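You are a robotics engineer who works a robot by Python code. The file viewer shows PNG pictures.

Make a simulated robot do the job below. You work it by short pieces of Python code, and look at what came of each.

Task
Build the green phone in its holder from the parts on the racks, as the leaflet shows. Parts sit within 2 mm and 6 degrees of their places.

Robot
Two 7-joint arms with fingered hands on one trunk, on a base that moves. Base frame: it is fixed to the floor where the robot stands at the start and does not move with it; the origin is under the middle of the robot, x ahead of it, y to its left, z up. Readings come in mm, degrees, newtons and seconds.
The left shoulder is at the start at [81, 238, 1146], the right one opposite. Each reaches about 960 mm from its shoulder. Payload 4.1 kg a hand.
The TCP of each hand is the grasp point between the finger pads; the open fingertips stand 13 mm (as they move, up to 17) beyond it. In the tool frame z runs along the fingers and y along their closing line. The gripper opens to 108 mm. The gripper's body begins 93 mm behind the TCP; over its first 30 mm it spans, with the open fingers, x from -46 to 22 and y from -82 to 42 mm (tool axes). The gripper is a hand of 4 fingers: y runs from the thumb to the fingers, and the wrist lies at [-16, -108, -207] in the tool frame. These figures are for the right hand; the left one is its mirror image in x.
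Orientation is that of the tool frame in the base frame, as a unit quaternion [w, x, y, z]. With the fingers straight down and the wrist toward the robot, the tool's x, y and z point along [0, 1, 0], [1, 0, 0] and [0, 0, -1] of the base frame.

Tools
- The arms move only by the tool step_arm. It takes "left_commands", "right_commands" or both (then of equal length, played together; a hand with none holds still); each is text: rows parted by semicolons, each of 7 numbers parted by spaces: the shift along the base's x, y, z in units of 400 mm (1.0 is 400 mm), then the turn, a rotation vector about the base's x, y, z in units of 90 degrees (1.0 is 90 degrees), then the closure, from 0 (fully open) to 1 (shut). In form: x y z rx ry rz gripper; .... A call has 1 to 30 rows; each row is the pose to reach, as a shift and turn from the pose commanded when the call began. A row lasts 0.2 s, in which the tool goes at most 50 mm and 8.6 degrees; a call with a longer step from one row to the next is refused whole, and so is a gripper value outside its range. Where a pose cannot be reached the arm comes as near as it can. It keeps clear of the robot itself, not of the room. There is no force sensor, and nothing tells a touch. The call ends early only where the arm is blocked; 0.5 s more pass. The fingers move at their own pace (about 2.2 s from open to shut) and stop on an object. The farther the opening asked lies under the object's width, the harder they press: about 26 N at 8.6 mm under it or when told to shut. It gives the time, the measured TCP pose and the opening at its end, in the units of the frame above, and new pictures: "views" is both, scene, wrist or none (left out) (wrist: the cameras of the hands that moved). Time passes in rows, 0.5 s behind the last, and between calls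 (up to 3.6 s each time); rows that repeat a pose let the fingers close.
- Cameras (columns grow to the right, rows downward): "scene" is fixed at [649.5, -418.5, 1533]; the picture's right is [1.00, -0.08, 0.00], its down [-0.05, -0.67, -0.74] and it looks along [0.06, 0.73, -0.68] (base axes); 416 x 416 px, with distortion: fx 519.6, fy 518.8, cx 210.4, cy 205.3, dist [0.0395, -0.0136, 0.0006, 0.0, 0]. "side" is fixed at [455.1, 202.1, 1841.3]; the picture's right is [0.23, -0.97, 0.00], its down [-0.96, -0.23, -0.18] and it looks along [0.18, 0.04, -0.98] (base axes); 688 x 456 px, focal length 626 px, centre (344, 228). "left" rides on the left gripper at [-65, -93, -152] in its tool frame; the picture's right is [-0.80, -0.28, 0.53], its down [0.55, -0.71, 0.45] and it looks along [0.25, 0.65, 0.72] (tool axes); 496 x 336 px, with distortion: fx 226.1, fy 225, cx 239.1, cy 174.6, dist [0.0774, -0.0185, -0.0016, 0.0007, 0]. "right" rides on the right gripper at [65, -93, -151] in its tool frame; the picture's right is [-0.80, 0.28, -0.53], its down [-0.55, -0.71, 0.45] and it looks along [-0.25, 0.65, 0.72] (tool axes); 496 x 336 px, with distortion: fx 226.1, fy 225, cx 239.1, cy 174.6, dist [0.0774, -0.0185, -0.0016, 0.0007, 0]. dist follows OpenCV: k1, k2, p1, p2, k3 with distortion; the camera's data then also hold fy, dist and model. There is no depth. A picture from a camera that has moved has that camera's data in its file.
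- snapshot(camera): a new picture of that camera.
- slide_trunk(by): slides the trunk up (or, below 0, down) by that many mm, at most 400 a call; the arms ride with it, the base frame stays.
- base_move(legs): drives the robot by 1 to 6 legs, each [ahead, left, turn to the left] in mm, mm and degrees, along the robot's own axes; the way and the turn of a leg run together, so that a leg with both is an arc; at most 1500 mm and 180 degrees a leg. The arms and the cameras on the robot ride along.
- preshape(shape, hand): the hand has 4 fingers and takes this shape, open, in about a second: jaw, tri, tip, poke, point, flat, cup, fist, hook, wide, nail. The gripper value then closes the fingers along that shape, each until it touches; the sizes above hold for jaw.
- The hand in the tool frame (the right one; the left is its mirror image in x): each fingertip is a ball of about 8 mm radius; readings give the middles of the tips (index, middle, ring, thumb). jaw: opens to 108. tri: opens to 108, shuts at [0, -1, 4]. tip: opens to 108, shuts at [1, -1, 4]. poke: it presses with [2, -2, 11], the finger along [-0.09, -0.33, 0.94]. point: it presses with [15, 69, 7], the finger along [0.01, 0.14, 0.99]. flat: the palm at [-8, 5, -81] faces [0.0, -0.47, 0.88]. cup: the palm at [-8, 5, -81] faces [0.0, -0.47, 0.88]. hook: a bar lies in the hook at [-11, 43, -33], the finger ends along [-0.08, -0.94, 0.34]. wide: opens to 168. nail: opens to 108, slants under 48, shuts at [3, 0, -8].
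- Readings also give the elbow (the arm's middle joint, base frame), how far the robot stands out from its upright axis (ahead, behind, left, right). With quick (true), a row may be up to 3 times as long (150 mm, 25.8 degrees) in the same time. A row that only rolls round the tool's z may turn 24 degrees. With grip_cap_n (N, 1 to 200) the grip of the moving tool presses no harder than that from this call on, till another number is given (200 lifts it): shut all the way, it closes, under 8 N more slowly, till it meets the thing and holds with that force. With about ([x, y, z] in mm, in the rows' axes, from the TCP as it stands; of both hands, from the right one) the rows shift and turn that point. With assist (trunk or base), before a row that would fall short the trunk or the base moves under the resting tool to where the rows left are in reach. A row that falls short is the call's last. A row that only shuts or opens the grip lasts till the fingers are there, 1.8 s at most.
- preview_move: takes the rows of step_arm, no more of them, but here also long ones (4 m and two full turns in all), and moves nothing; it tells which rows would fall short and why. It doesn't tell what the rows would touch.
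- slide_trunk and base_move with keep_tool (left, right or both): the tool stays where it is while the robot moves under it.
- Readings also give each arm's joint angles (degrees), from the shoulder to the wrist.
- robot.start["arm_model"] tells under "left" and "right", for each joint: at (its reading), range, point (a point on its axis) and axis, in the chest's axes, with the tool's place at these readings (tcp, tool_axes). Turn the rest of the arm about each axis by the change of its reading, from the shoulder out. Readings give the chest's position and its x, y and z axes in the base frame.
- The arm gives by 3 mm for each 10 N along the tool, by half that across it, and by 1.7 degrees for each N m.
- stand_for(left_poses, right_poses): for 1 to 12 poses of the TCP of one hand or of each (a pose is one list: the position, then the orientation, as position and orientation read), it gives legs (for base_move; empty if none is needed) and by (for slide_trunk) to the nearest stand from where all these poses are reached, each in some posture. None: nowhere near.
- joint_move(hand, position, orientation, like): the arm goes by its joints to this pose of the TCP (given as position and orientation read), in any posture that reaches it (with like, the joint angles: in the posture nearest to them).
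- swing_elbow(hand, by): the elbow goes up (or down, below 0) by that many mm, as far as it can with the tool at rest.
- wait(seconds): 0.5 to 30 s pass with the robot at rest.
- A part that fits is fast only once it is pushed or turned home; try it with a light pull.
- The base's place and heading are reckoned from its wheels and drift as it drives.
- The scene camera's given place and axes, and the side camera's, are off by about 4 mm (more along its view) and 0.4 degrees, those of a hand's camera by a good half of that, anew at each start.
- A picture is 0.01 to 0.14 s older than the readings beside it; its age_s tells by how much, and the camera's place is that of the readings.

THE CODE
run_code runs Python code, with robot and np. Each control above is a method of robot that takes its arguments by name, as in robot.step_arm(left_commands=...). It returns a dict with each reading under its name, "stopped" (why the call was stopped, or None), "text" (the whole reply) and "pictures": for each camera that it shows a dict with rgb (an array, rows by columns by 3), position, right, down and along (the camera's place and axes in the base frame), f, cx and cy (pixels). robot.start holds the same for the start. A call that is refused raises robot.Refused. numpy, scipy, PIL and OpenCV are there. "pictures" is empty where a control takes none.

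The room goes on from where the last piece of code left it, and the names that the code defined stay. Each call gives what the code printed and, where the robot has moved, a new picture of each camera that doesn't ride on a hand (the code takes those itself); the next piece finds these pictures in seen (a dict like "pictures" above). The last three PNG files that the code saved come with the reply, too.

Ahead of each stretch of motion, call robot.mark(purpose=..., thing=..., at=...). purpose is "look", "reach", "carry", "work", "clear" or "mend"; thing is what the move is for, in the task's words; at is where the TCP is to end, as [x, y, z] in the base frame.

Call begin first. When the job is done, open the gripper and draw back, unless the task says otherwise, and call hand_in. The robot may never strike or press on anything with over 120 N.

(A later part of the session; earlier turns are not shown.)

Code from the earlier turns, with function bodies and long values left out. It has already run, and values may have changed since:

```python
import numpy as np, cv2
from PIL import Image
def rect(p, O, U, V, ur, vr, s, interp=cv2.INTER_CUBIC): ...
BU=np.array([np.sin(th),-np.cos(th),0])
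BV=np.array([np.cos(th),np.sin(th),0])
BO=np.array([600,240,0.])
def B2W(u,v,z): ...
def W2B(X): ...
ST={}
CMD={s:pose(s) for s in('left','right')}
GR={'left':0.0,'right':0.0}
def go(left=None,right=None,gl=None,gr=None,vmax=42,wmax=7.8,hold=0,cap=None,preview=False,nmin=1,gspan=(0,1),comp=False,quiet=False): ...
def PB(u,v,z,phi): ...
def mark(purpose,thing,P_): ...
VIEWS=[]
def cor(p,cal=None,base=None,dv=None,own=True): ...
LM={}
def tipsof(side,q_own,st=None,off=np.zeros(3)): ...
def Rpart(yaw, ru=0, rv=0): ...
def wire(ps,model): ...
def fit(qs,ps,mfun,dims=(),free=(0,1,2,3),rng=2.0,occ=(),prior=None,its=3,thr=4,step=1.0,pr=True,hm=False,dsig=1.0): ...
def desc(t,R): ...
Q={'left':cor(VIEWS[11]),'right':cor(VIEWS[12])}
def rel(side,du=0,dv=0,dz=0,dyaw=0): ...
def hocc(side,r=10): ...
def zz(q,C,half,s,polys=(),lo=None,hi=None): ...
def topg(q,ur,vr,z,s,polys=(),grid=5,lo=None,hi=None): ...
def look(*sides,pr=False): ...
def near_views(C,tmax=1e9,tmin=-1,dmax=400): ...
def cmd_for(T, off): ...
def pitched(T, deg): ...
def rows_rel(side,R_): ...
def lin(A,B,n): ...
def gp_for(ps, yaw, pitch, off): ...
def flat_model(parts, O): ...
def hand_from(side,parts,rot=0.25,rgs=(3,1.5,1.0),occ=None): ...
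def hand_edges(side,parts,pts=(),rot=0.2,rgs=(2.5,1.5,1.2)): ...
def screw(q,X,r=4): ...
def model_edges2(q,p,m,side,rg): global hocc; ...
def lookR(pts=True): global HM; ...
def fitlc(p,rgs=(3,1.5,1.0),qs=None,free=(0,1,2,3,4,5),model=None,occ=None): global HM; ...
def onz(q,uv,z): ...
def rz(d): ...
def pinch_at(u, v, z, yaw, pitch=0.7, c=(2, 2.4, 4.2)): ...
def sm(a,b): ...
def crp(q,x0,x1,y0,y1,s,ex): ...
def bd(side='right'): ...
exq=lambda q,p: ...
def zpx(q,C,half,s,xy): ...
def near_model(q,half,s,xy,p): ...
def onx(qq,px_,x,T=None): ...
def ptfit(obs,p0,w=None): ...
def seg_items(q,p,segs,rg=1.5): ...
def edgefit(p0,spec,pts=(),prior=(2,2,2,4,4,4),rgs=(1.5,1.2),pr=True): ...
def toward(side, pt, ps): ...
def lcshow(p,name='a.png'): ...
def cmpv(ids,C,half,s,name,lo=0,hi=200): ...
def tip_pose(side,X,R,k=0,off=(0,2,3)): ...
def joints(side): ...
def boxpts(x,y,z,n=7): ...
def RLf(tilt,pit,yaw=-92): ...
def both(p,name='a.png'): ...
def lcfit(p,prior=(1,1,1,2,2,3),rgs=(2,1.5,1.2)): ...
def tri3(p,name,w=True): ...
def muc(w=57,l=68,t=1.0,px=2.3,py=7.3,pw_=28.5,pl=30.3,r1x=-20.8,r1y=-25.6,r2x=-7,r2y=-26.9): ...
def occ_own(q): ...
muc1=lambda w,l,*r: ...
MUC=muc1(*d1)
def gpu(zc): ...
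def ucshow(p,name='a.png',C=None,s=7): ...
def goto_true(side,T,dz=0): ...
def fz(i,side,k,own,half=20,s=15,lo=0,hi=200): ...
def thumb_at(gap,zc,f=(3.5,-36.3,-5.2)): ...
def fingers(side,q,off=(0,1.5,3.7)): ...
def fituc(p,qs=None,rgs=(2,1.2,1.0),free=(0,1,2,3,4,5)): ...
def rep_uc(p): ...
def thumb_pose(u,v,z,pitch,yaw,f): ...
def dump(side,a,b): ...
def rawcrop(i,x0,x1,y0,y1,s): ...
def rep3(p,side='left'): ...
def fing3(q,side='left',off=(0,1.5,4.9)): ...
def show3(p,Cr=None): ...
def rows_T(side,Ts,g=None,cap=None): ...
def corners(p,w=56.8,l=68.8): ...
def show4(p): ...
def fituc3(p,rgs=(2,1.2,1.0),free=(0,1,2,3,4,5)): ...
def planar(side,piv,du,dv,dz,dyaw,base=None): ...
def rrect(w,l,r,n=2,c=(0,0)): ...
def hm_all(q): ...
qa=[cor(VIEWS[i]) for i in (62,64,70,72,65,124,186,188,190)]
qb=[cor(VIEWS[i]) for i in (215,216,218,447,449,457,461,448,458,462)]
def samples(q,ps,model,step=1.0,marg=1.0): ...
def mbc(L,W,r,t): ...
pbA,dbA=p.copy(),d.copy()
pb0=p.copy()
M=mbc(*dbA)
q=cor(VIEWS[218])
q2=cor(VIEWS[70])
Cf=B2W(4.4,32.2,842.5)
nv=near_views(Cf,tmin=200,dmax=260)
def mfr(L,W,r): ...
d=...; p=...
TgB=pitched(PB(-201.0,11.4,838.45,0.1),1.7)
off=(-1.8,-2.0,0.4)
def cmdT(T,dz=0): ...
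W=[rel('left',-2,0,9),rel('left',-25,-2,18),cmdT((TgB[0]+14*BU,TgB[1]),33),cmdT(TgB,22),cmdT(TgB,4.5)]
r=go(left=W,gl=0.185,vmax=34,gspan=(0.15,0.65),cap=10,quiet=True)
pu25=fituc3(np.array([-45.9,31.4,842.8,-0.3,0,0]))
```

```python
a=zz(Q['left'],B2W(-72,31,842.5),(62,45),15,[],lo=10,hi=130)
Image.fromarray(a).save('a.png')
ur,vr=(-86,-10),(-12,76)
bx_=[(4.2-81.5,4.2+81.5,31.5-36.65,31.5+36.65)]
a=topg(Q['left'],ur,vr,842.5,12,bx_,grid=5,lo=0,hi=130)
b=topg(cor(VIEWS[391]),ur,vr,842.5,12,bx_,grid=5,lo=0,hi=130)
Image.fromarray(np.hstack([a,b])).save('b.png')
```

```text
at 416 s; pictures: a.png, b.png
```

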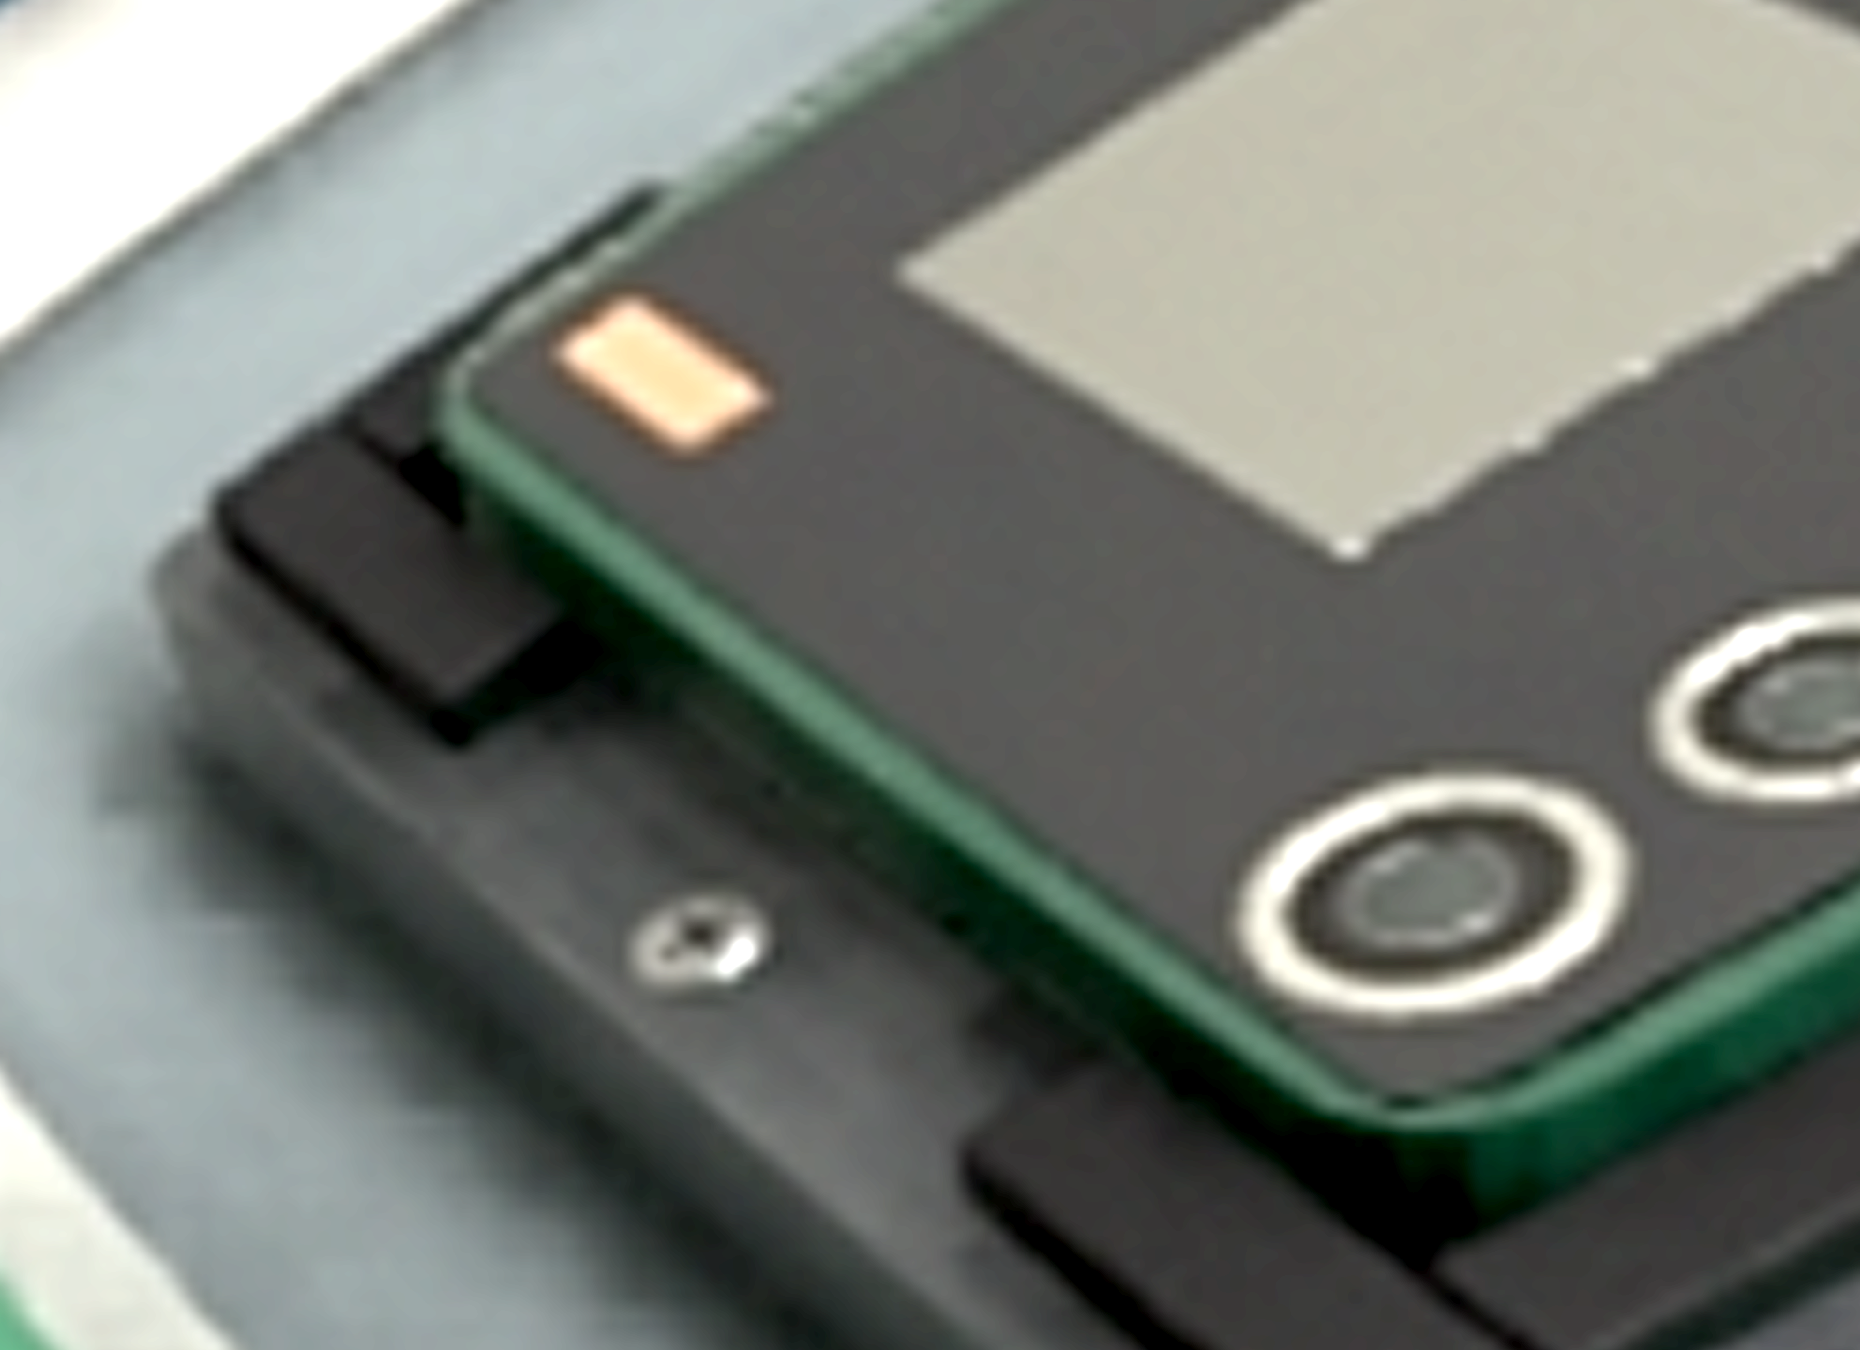

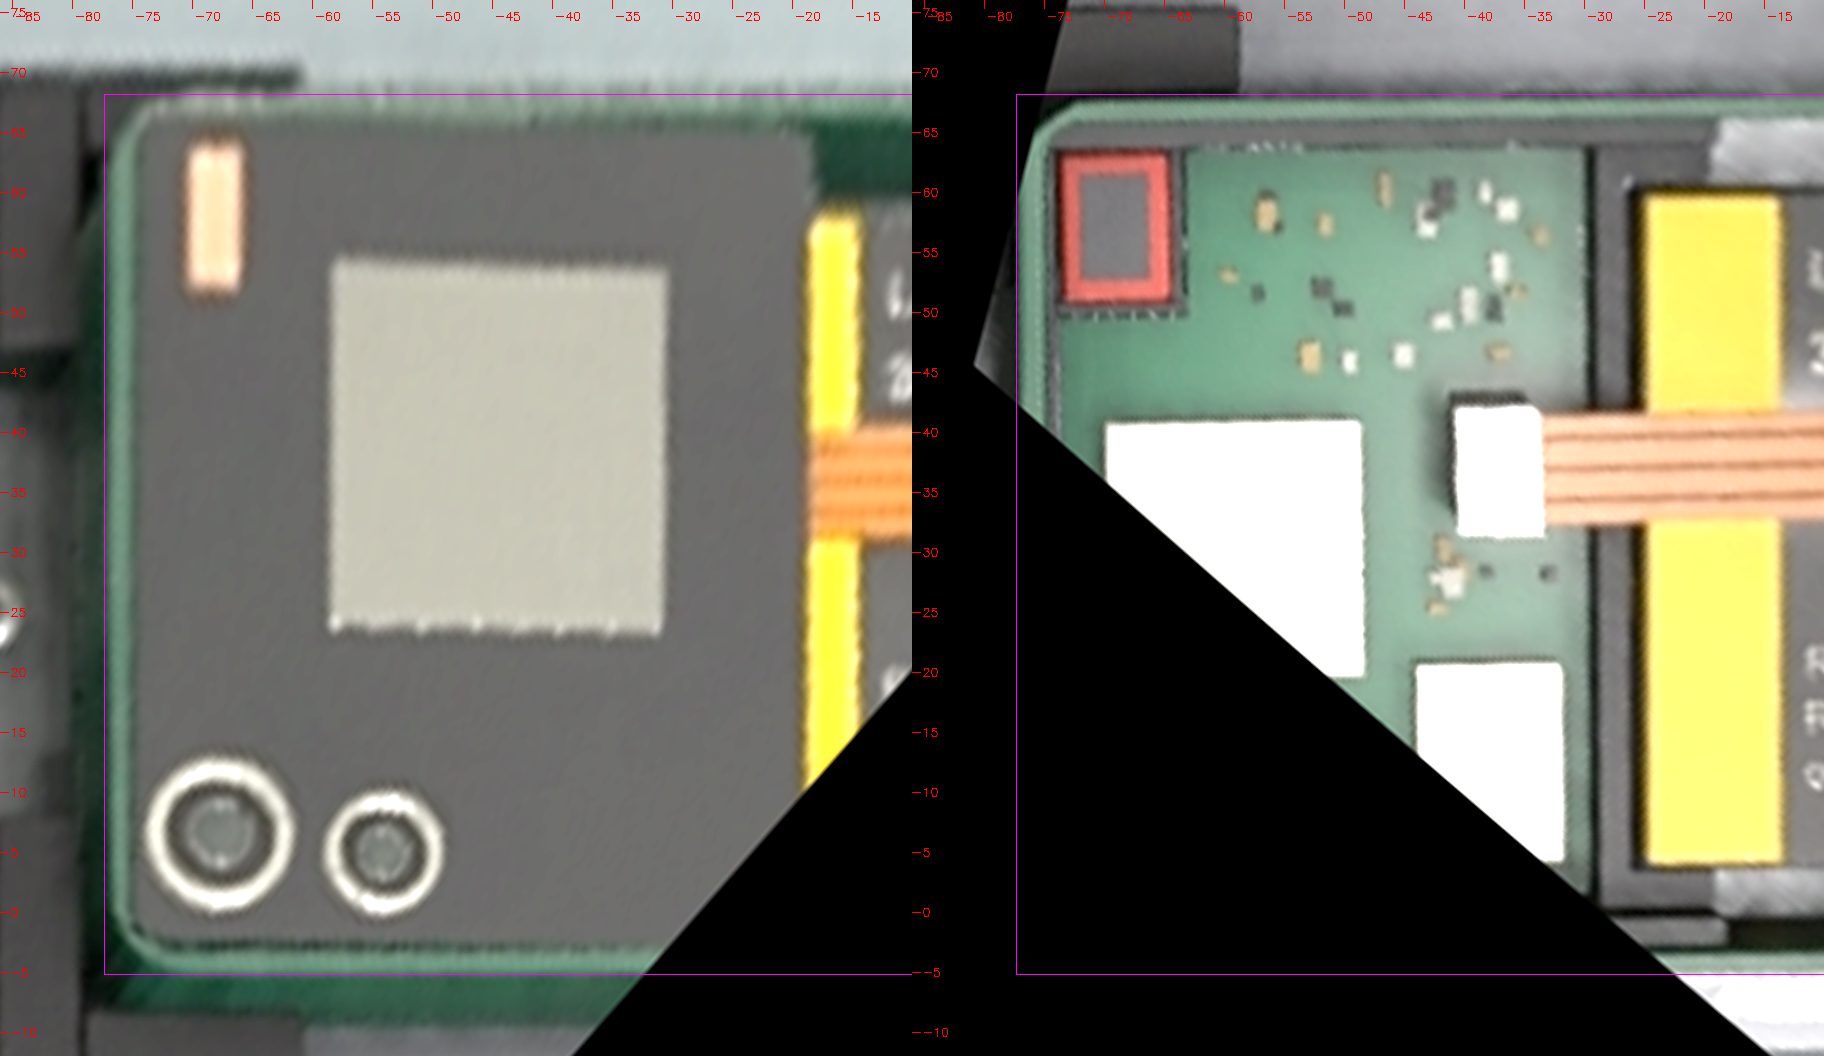

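```python
RPARK=CMD['right']
Tn=PB(-49.6,31.2,852.0,88); 
mark('mend','upper black cover',Tn)
W=[goto_true('right',PB(60,62,878,88)),goto_true('right',PB(-38,33,870,88)),goto_true('right',Tn)]
go(right=W,preview=True)
r=go(right=W,vmax=36,cap=10,quiet=True); print(r['stopped'],bd('right'),ST['clock'])
look('left','right')
def fitucR(p,rgs=(2,1.2,1.0),free=(0,1,2,3,4,5),qs=None):
    for rg in rgs: p,_=fit(qs or [Q['left'],Q['right']],p,lambda:MUC,free=free,rng=rg,hm=True,occ=hocc('right',9),pr=(rg==rgs[-1]))
    return p
pu26=fitucR(pu25.copy()); print(corners(pu26).round(2))
def repR(p):
    tp=tipsof('right',Q['right'],off=np.array([0,1.5,3.7])); Rp=Rpart(*p[3:6])
    for nm,t in(('index',tp[0]),('thumb',tp[3])): print(nm,'bench',W2B(t).round(1),'part frame',(Rp.T@(t-B2W(*p[:3]))).round(1))
def show5(p):
    C=B2W(*p[:3])
    Image.fromarray(np.hstack([zz(Q['left'],C-10*BU,(80,70),6,wire(p,MUC)+fingers('right',Q['left']),lo=0,hi=170),zz(Q['right'],C,(80,70),6,wire(p,MUC)+fingers('right',Q['right']),lo=0,hi=170)])).save('a.png')
repR(pu26); show5(pu26)
```

```text
9 rows every row is in reach
right fingertips at the last pose, as now bent (base frame): [[599.0, 316.0, 859.0], [617.0, 299.0, 903.0], [636.0, 302.0, 912.0], [614.0, 282.0, 861.0]]
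None (37.04, 21.1, [1.9, 18.1, -6.9], [0.1, -18.8, -9.6], [-51.7, 31.6, 854.2]) 418.8
#465 left [-200.85, 10.43, 841.81] yaw 0.43 tilt 1.83 -0.05 | true-cmd [-1.65, -2.97, -0.74] open 90.9 [-9.2, 51.6, 3.8] [6.1, -51.8, 2.6] [n 33 med 0.06 sd 0.19 ph [0.4, -0.15, 0.05]]
#466 right [-48.46, 31.11, 852.69] yaw 88.00 tilt -0.10 0.17 | true-cmd [1.36, -0.66, 0.25] open 21.1 [1.9, 18.1, -6.9] [0.1, -18.8, -9.6] [n 18 med 0.10 sd 0.31 ph [0.4, -0.15, 0.05]]
pose [-46.42, 31.7, 842.45, -0.31, 0.3, 0.96] dims [] sd [0.04, 0.04, 0.06, 0.07, 0.09, 0.09] | n,med px [(465, 212, 0.14), (466, 151, 0.25)]
[[-75.   -2.5 842.8]
 [-18.2  -2.9 841.8]
 [-17.8  65.9 842.1]
 [-74.6  66.2 843.1]]
index bench [-68.1  29.9 856. ] part frame [-21.9  -1.8  13.1]
thumb bench [-31.2  30.4 858.5] part frame [15.  -1.1 16.4]
at 419 s; pictures: scene, side, a.png
```

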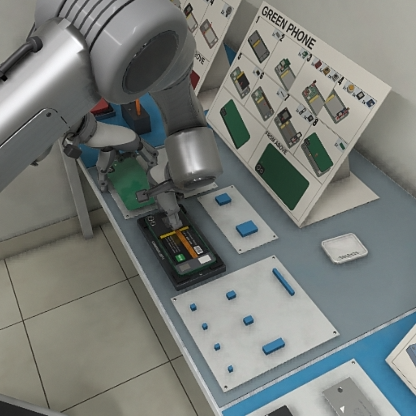

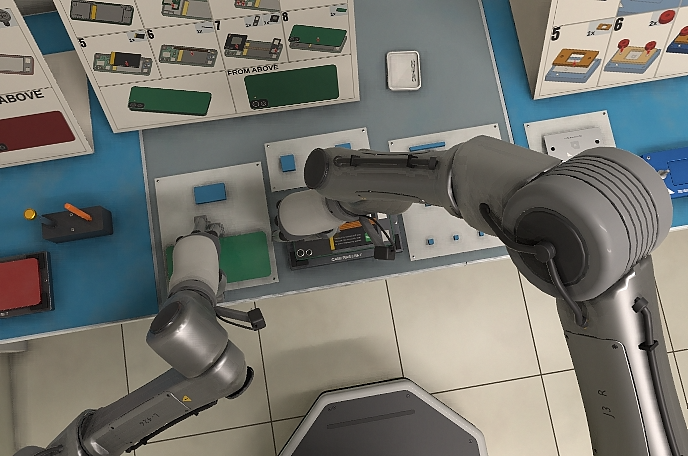

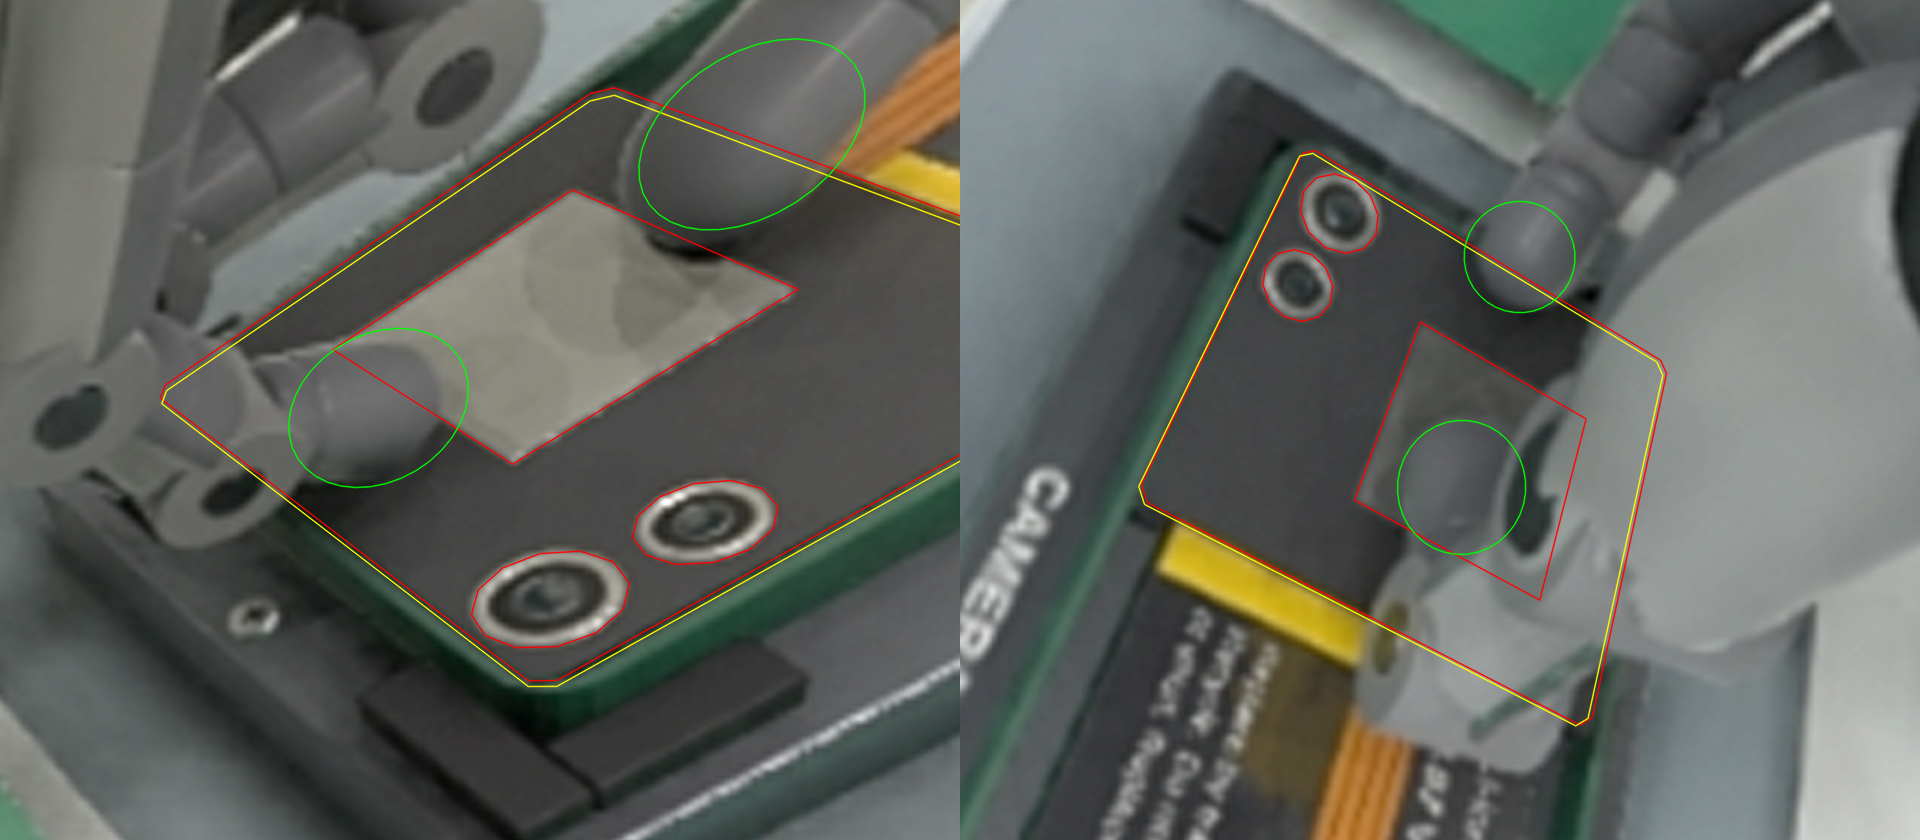

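```python
ur,vr=(-84,-8),(-10,72)
a=topg(cor(VIEWS[463]),ur,vr,842.5,12,[],grid=5,lo=0,hi=130)
b=topg(Q['right'],ur,vr,842.5,12,[],grid=5,lo=0,hi=130)
Image.fromarray(np.hstack([a,b])).save('b.png')
def prof_u(q,u0,u1,v0,v1,z=842.5,s=10):
    im=rect(q,BO+[0,0,z],BU,BV,(u0,u1),(v0,v1),s).astype(float); return u0+(np.arange(im.shape[1])+0.5)/s,im.mean(0)
for nm,q in(('L',cor(VIEWS[463])),('R',Q['right'])):
    for v0,v1 in((14,20),):
        x,I=prof_u(q,-80,-71,v0,v1,s=4)
        print(nm,v0,v1); print(' '.join('%.2f:%d/%d'%(a,b[1],b[1]-b[0]) for a,b in zip(x,I)))
print([ (np.mean(m[0],axis=0).round(2),np.ptp(np.array(m[0]),axis=0).round(2),m[1],m[2]) for m in MUC])
print(W2B(Q['right']['position']),W2B(Q['left']['position']))
```

```text
L 14 20
-79.88:18/4 -79.62:16/5 -79.38:17/6 -79.12:17/6 -78.88:17/7 -78.62:17/7 -78.38:17/7 -78.12:17/8 -77.88:17/8 -77.62:17/10 -77.38:18/11 -77.12:23/13 -76.88:32/14 -76.62:45/16 -76.38:56/17 -76.12:62/18 -75.88:64/17 -75.62:61/16 -75.38:54/14 -75.12:45/11 -74.88:39/8 -74.62:37/5 -74.38:40/3 -74.12:42/1 -73.88:43/0 -73.62:43/0 -73.38:43/0 -73.12:43/0 -72.88:43/0 -72.62:43/0 -72.38:43/0 -72.12:43/0 -71.88:43/0 -71.62:43/0 -71.38:43/0 -71.12:43/0
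R 14 20
-79.88:30/2 -79.62:28/2 -79.38:27/2 -79.12:27/2 -78.88:27/2 -78.62:27/2 -78.38:27/3 -78.12:27/3 -77.88:27/4 -77.62:28/5 -77.38:30/5 -77.12:32/6 -76.88:34/7 -76.62:36/7 -76.38:38/7 -76.12:39/7 -75.88:39/7 -75.62:38/7 -75.38:36/7 -75.12:35/7 -74.88:33/6 -74.62:31/5 -74.38:30/4 -74.12:29/4 -73.88:29/3 -73.62:29/2 -73.38:29/2 -73.12:29/2 -72.88:29/2 -72.62:29/1 -72.38:28/1 -72.12:28/1 -71.88:28/1 -71.62:28/1 -71.38:28/1 -71.12:28/1
[(array([0., 0.]), array([56.8, 68.8]), -1.0, 0), (array([2. , 7.2]), array([28.2, 30.3]), 0, 0), (array([-21.2, -25.5]), array([12.6, 12.6]), 0, 0), (array([ -7.4, -26.8]), array([10.6, 10.6]), 0, 0)]
[  42.4  -36.7 1005.3] [-134.   -87.5  987.3]
at 419 s; pictures: b.png
```

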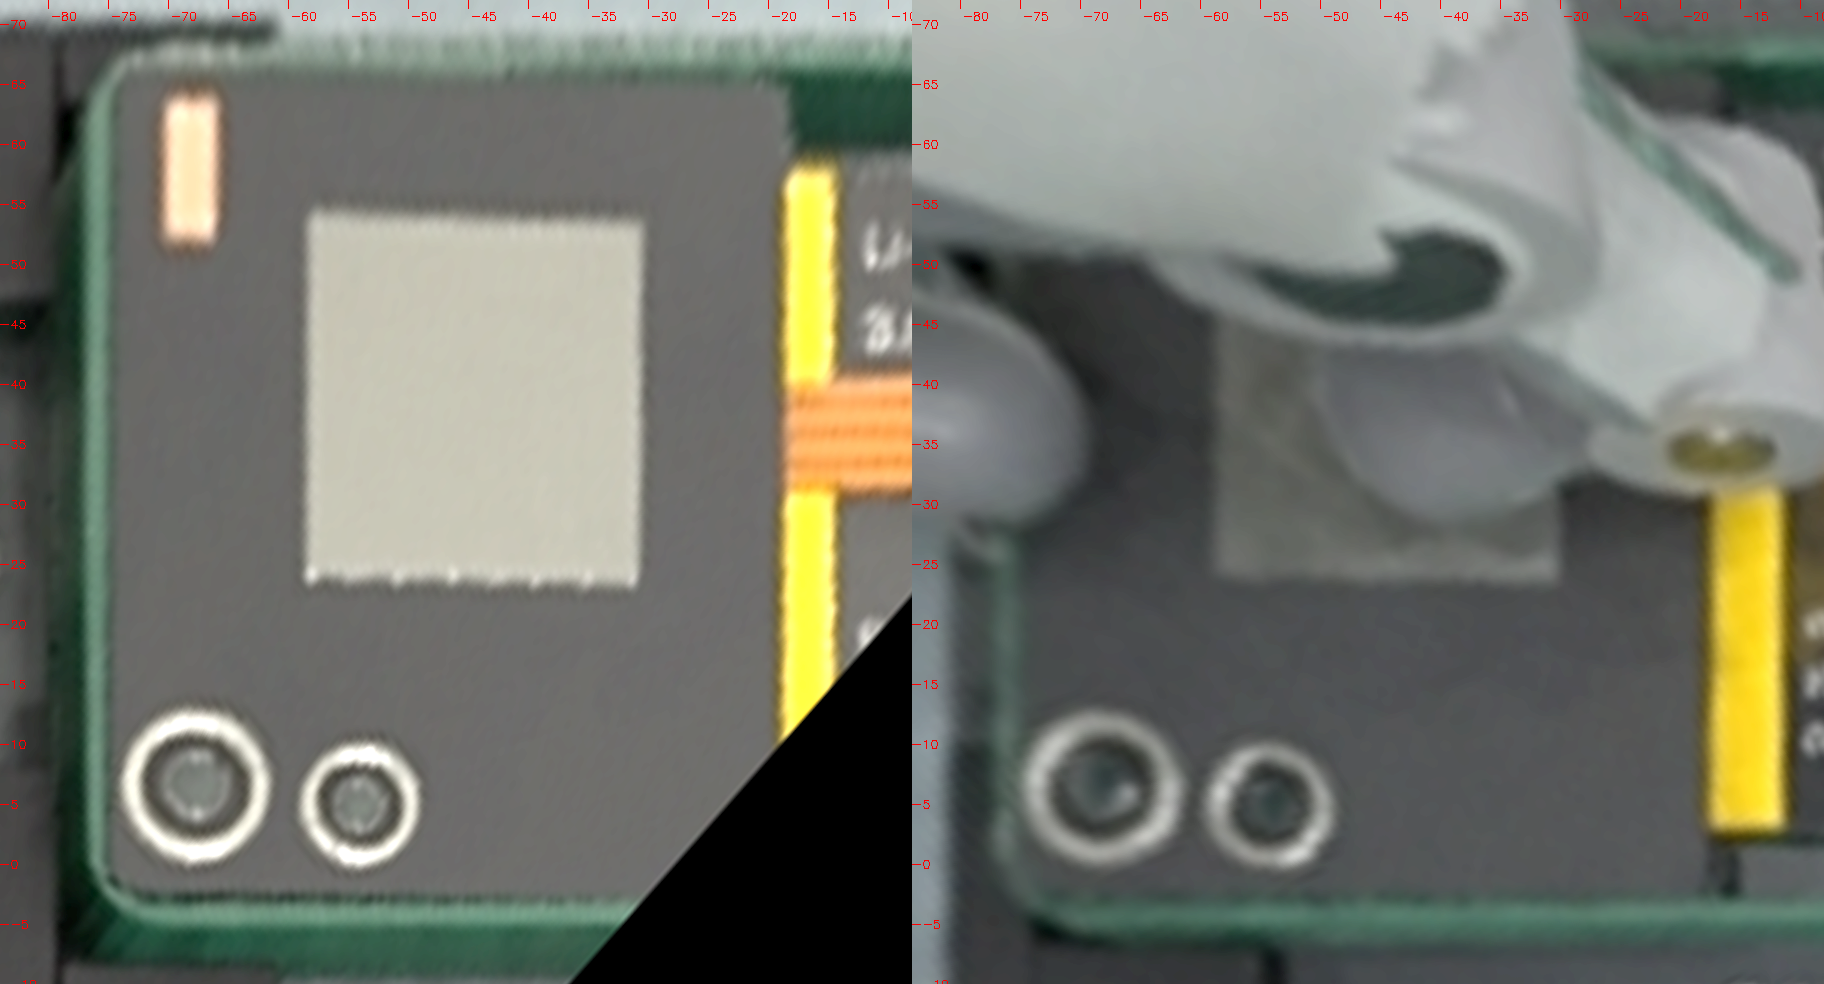

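```python
qL0=Q['left']
g=GR['right']
r=rows_rel('right',[(0,0,-2,g),(0,0,-4,g),(0,0,-5.0,g),(0,0,-5.4,g),(0.5,0,-5.5,g),(1.1,0,-5.6,g),(1.5,0,-5.7,g)])
print(r['stopped'],bd('right'))
look('left','right')
pu27=fitucR(pu26.copy()); print(corners(pu27).round(2)); repR(pu27); show5(pu27)
ur,vr=(-84,-8),(-10,30)
Image.fromarray(np.vstack([topg(qL0,ur,vr,842.5,20,[],grid=5,lo=0,hi=130),topg(Q['left'],ur,vr,842.5,20,[],grid=5,lo=0,hi=130)])).save('b.png')
```

```text
None (38.2, 22.5, [1.1, 19.3, -7.1], [0.1, -18.8, -9.6], [-51.5, 30.4, 847.5])
#467 left [-201.03, 10.35, 841.73] yaw 0.43 tilt 1.84 -0.08 | true-cmd [-1.83, -3.05, -0.82] open 90.9 [-9.2, 51.6, 3.8] [6.1, -51.8, 2.6] [n 33 med 0.05 sd 0.19 ph [0.4, -0.15, 0.05]]
#468 right [-48.53, 30.55, 847.38] yaw 88.04 tilt -0.17 0.26 | true-cmd [-0.21, -1.23, 0.64] open 22.5 [1.1, 19.3, -7.1] [0.1, -18.8, -9.6] [n 16 med 0.08 sd 0.61 ph [0.4, -0.15, 0.05]]
pose [-46.44, 31.55, 842.62, -0.35, 0.2, 0.8] dims [] sd [0.03, 0.04, 0.05, 0.07, 0.07, 0.09] | n,med px [(467, 216, 0.13), (468, 131, 0.25)]
[[-75.   -2.7 842.9]
 [-18.2  -3.  842.1]
 [-17.8  65.8 842.3]
 [-74.6  66.1 843.1]]
index bench [-69.3  30.2 850.9] part frame [-23.   -1.5   7.9]
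thumb bench [-31.2  29.9 853.2] part frame [15.1 -1.5 10.8]
at 421 s; pictures: scene, side, a.png, b.png
```

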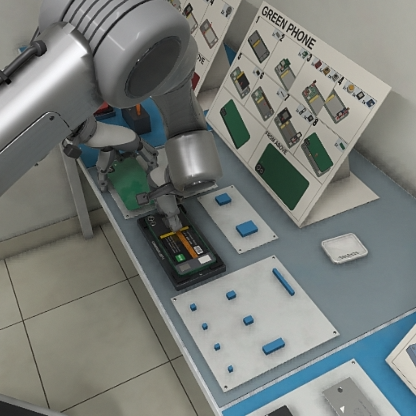

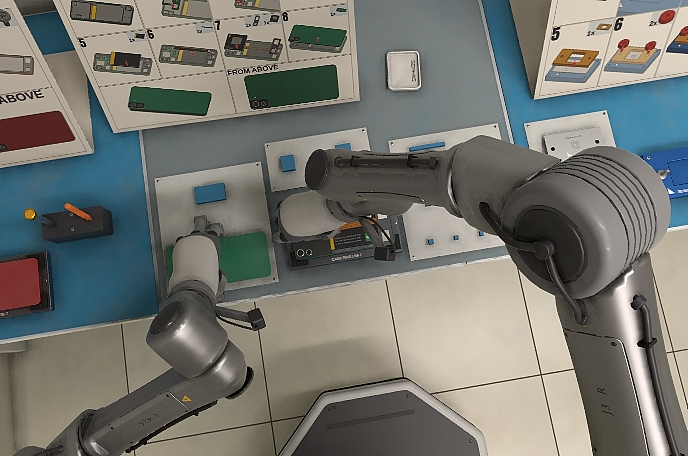

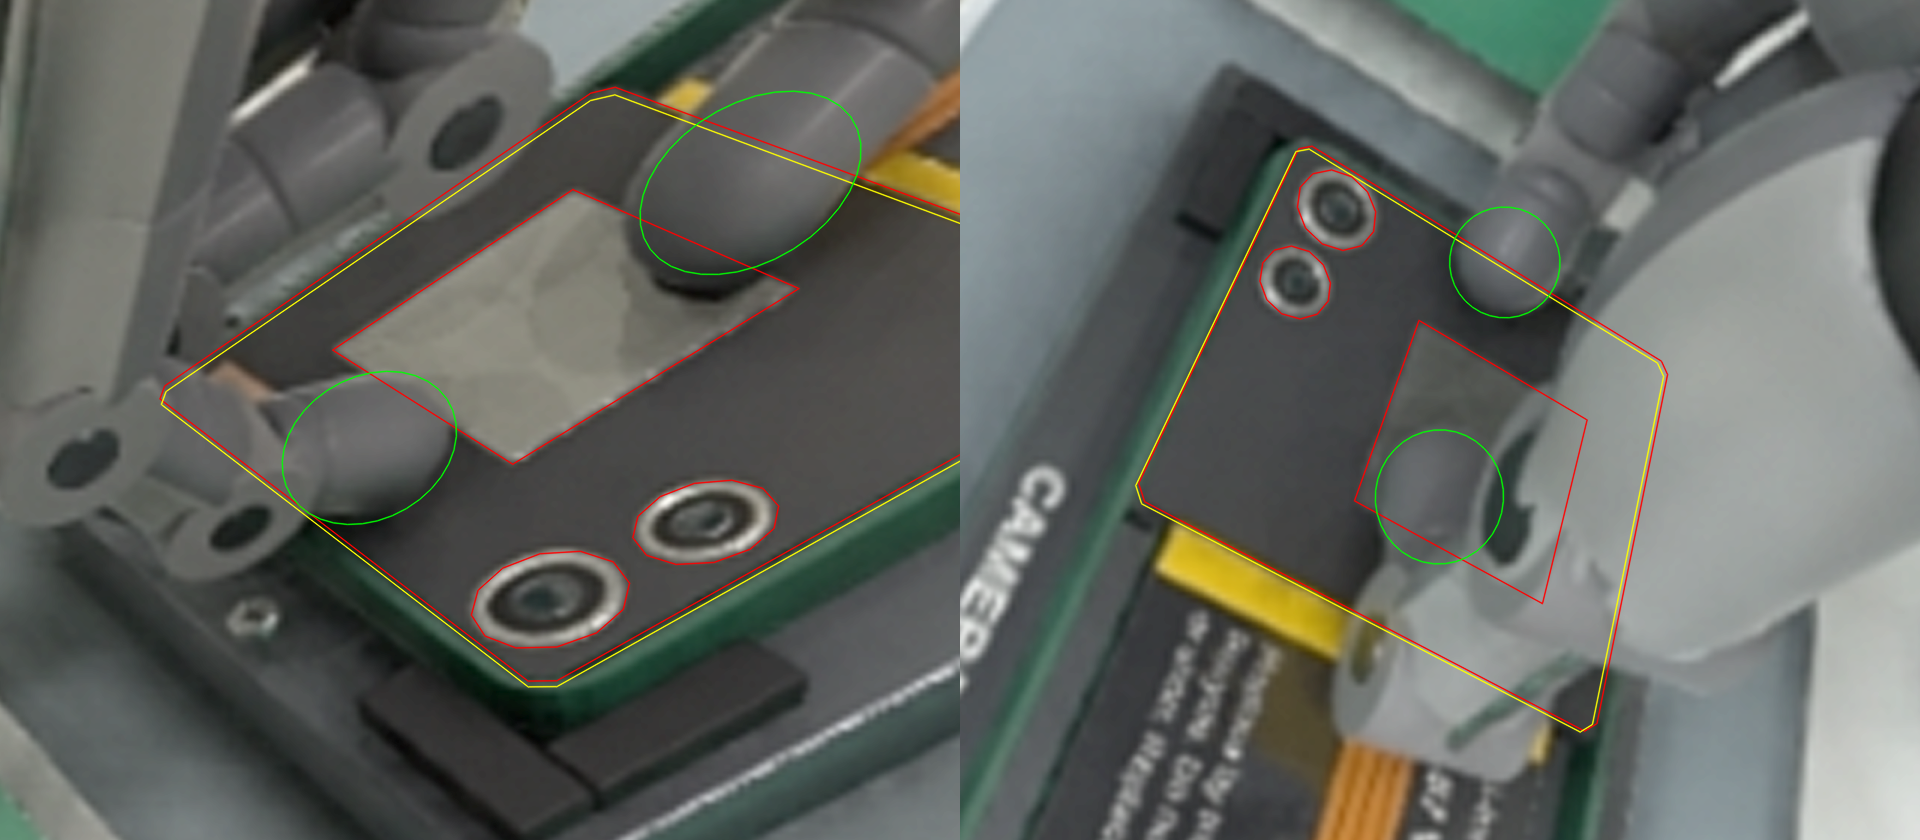

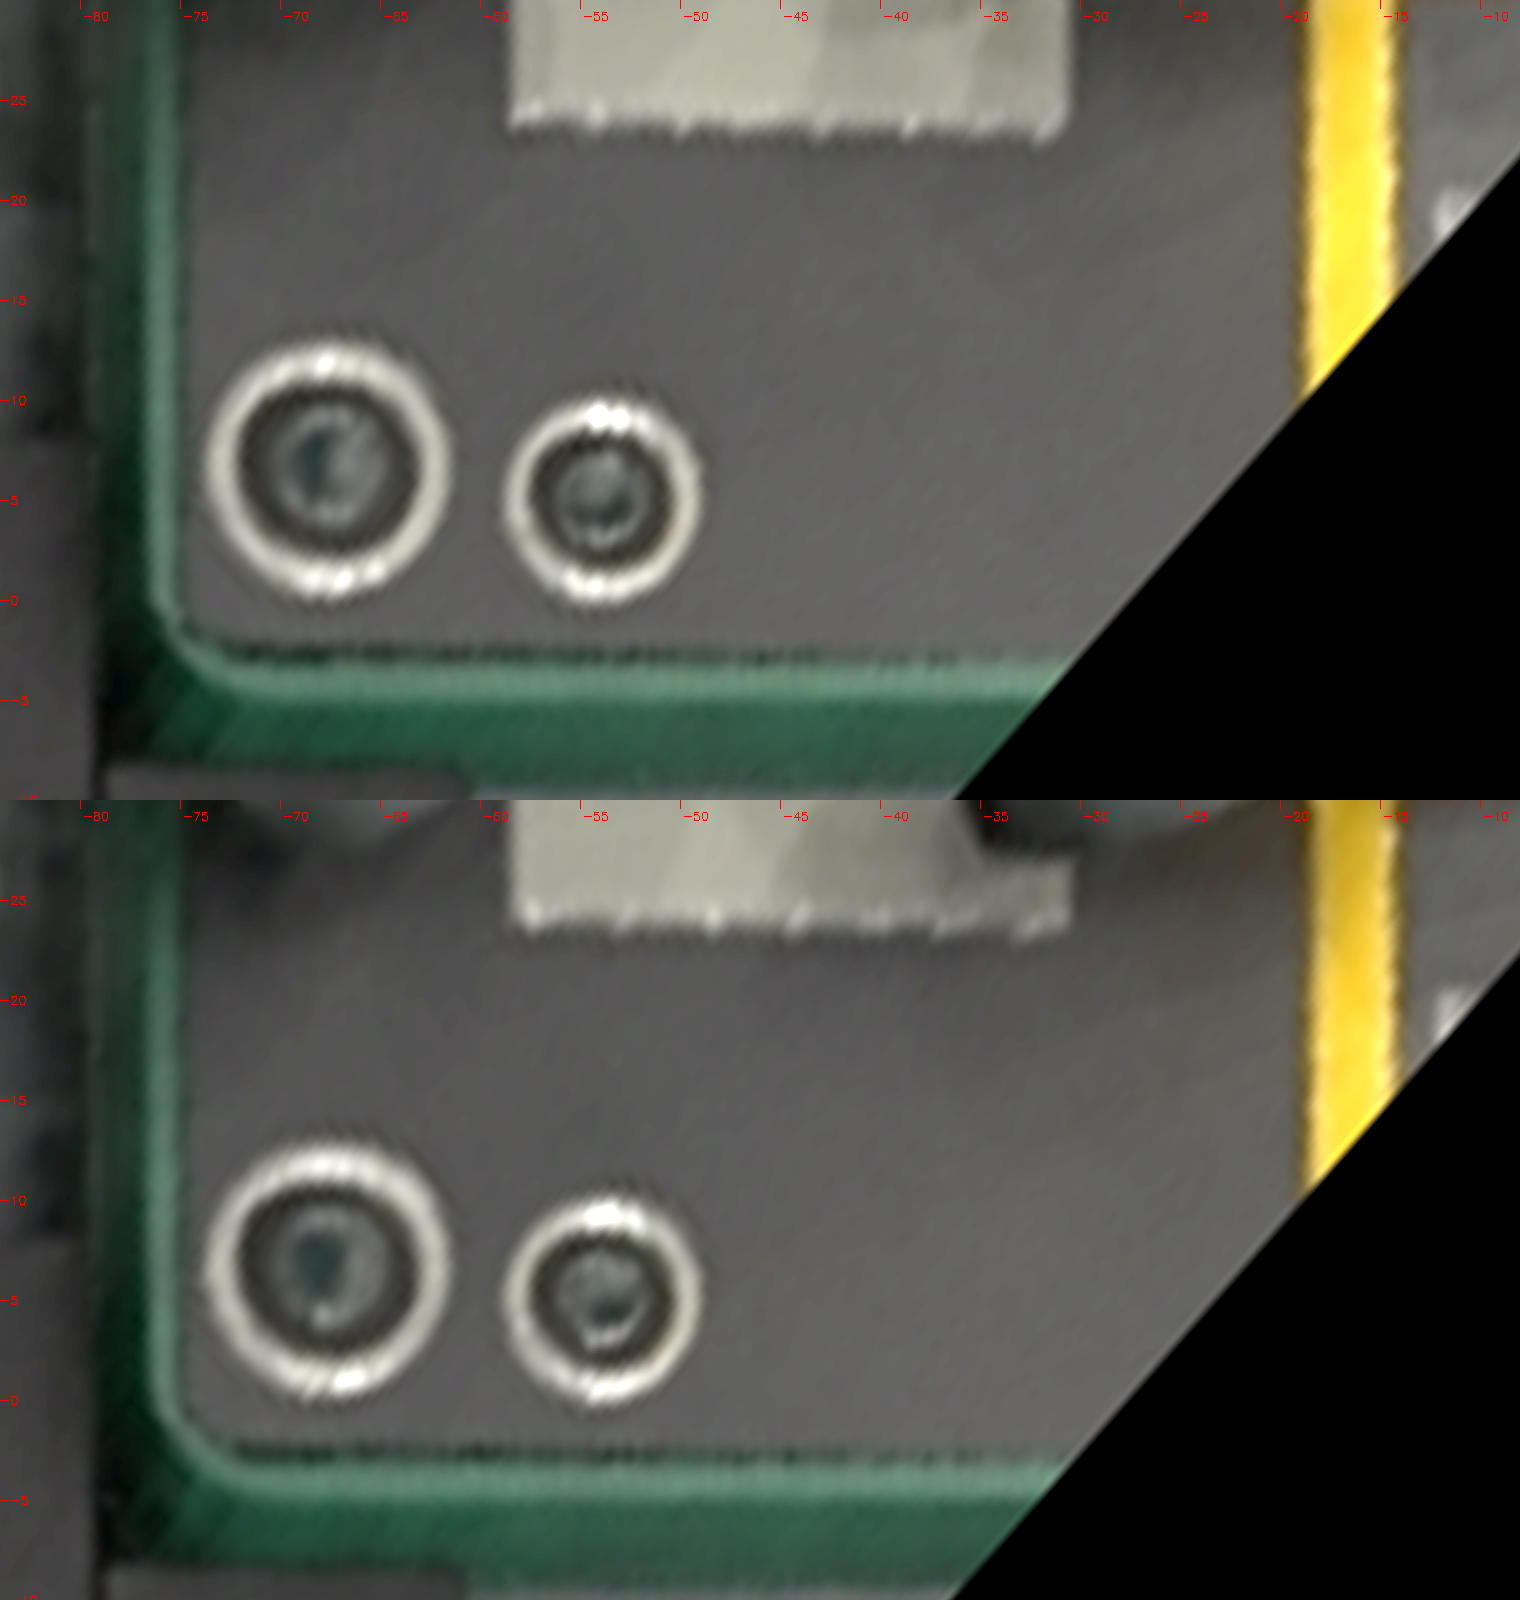

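```python
r=rows_rel('right',[(0.6,0.1,0,g),(1.2,0.2,-0.1,g),(1.6,0.3,-0.2,g)])
print(r['stopped'],bd('right'))
look('left','right')
pu28=fitucR(pu27.copy()); print(corners(pu28).round(2)); repR(pu28)
Image.fromarray(np.vstack([topg(qL0,ur,vr,842.5,20,[],grid=5,lo=0,hi=130),topg(Q['left'],ur,vr,842.5,20,[],grid=5,lo=0,hi=130)])).save('b.png')
```

```text
None (37.92, 21.4, [1.3, 19.0, -6.8], [0.1, -18.8, -9.6], [-50.2, 31.5, 847.4])
#469 left [-201.12, 10.1, 842.03] yaw 0.44 tilt 1.81 -0.05 | true-cmd [-1.92, -3.3, -0.52] open 90.9 [-9.2, 51.6, 3.8] [6.1, -51.8, 2.6] [n 35 med 0.05 sd 0.12 ph [0.4, -0.15, 0.05]]
#470 right [-47.57, 31.29, 847.16] yaw 88.02 tilt 0.04 0.33 | true-cmd [-0.86, -0.78, 0.62] open 21.4 [1.3, 19.0, -6.8] [0.1, -18.8, -9.6] [n 16 med 0.16 sd 0.63 ph [0.4, -0.15, 0.05]]
pose [-46.5, 31.41, 842.9, -0.44, 0.02, 0.88] dims [] sd [0.03, 0.04, 0.05, 0.07, 0.07, 0.09] | n,med px [(469, 211, 0.13), (470, 130, 0.15)]
[[-75.2  -2.8 843.3]
 [-18.4  -3.2 842.5]
 [-17.8  65.6 842.5]
 [-74.6  66.  843.3]]
index bench [-68.1  30.7 850.4] part frame [-21.7  -0.9   7.1]
thumb bench [-30.3  30.6 853. ] part frame [16.1 -0.7 10.3]
at 422 s; pictures: scene, side, b.png
```

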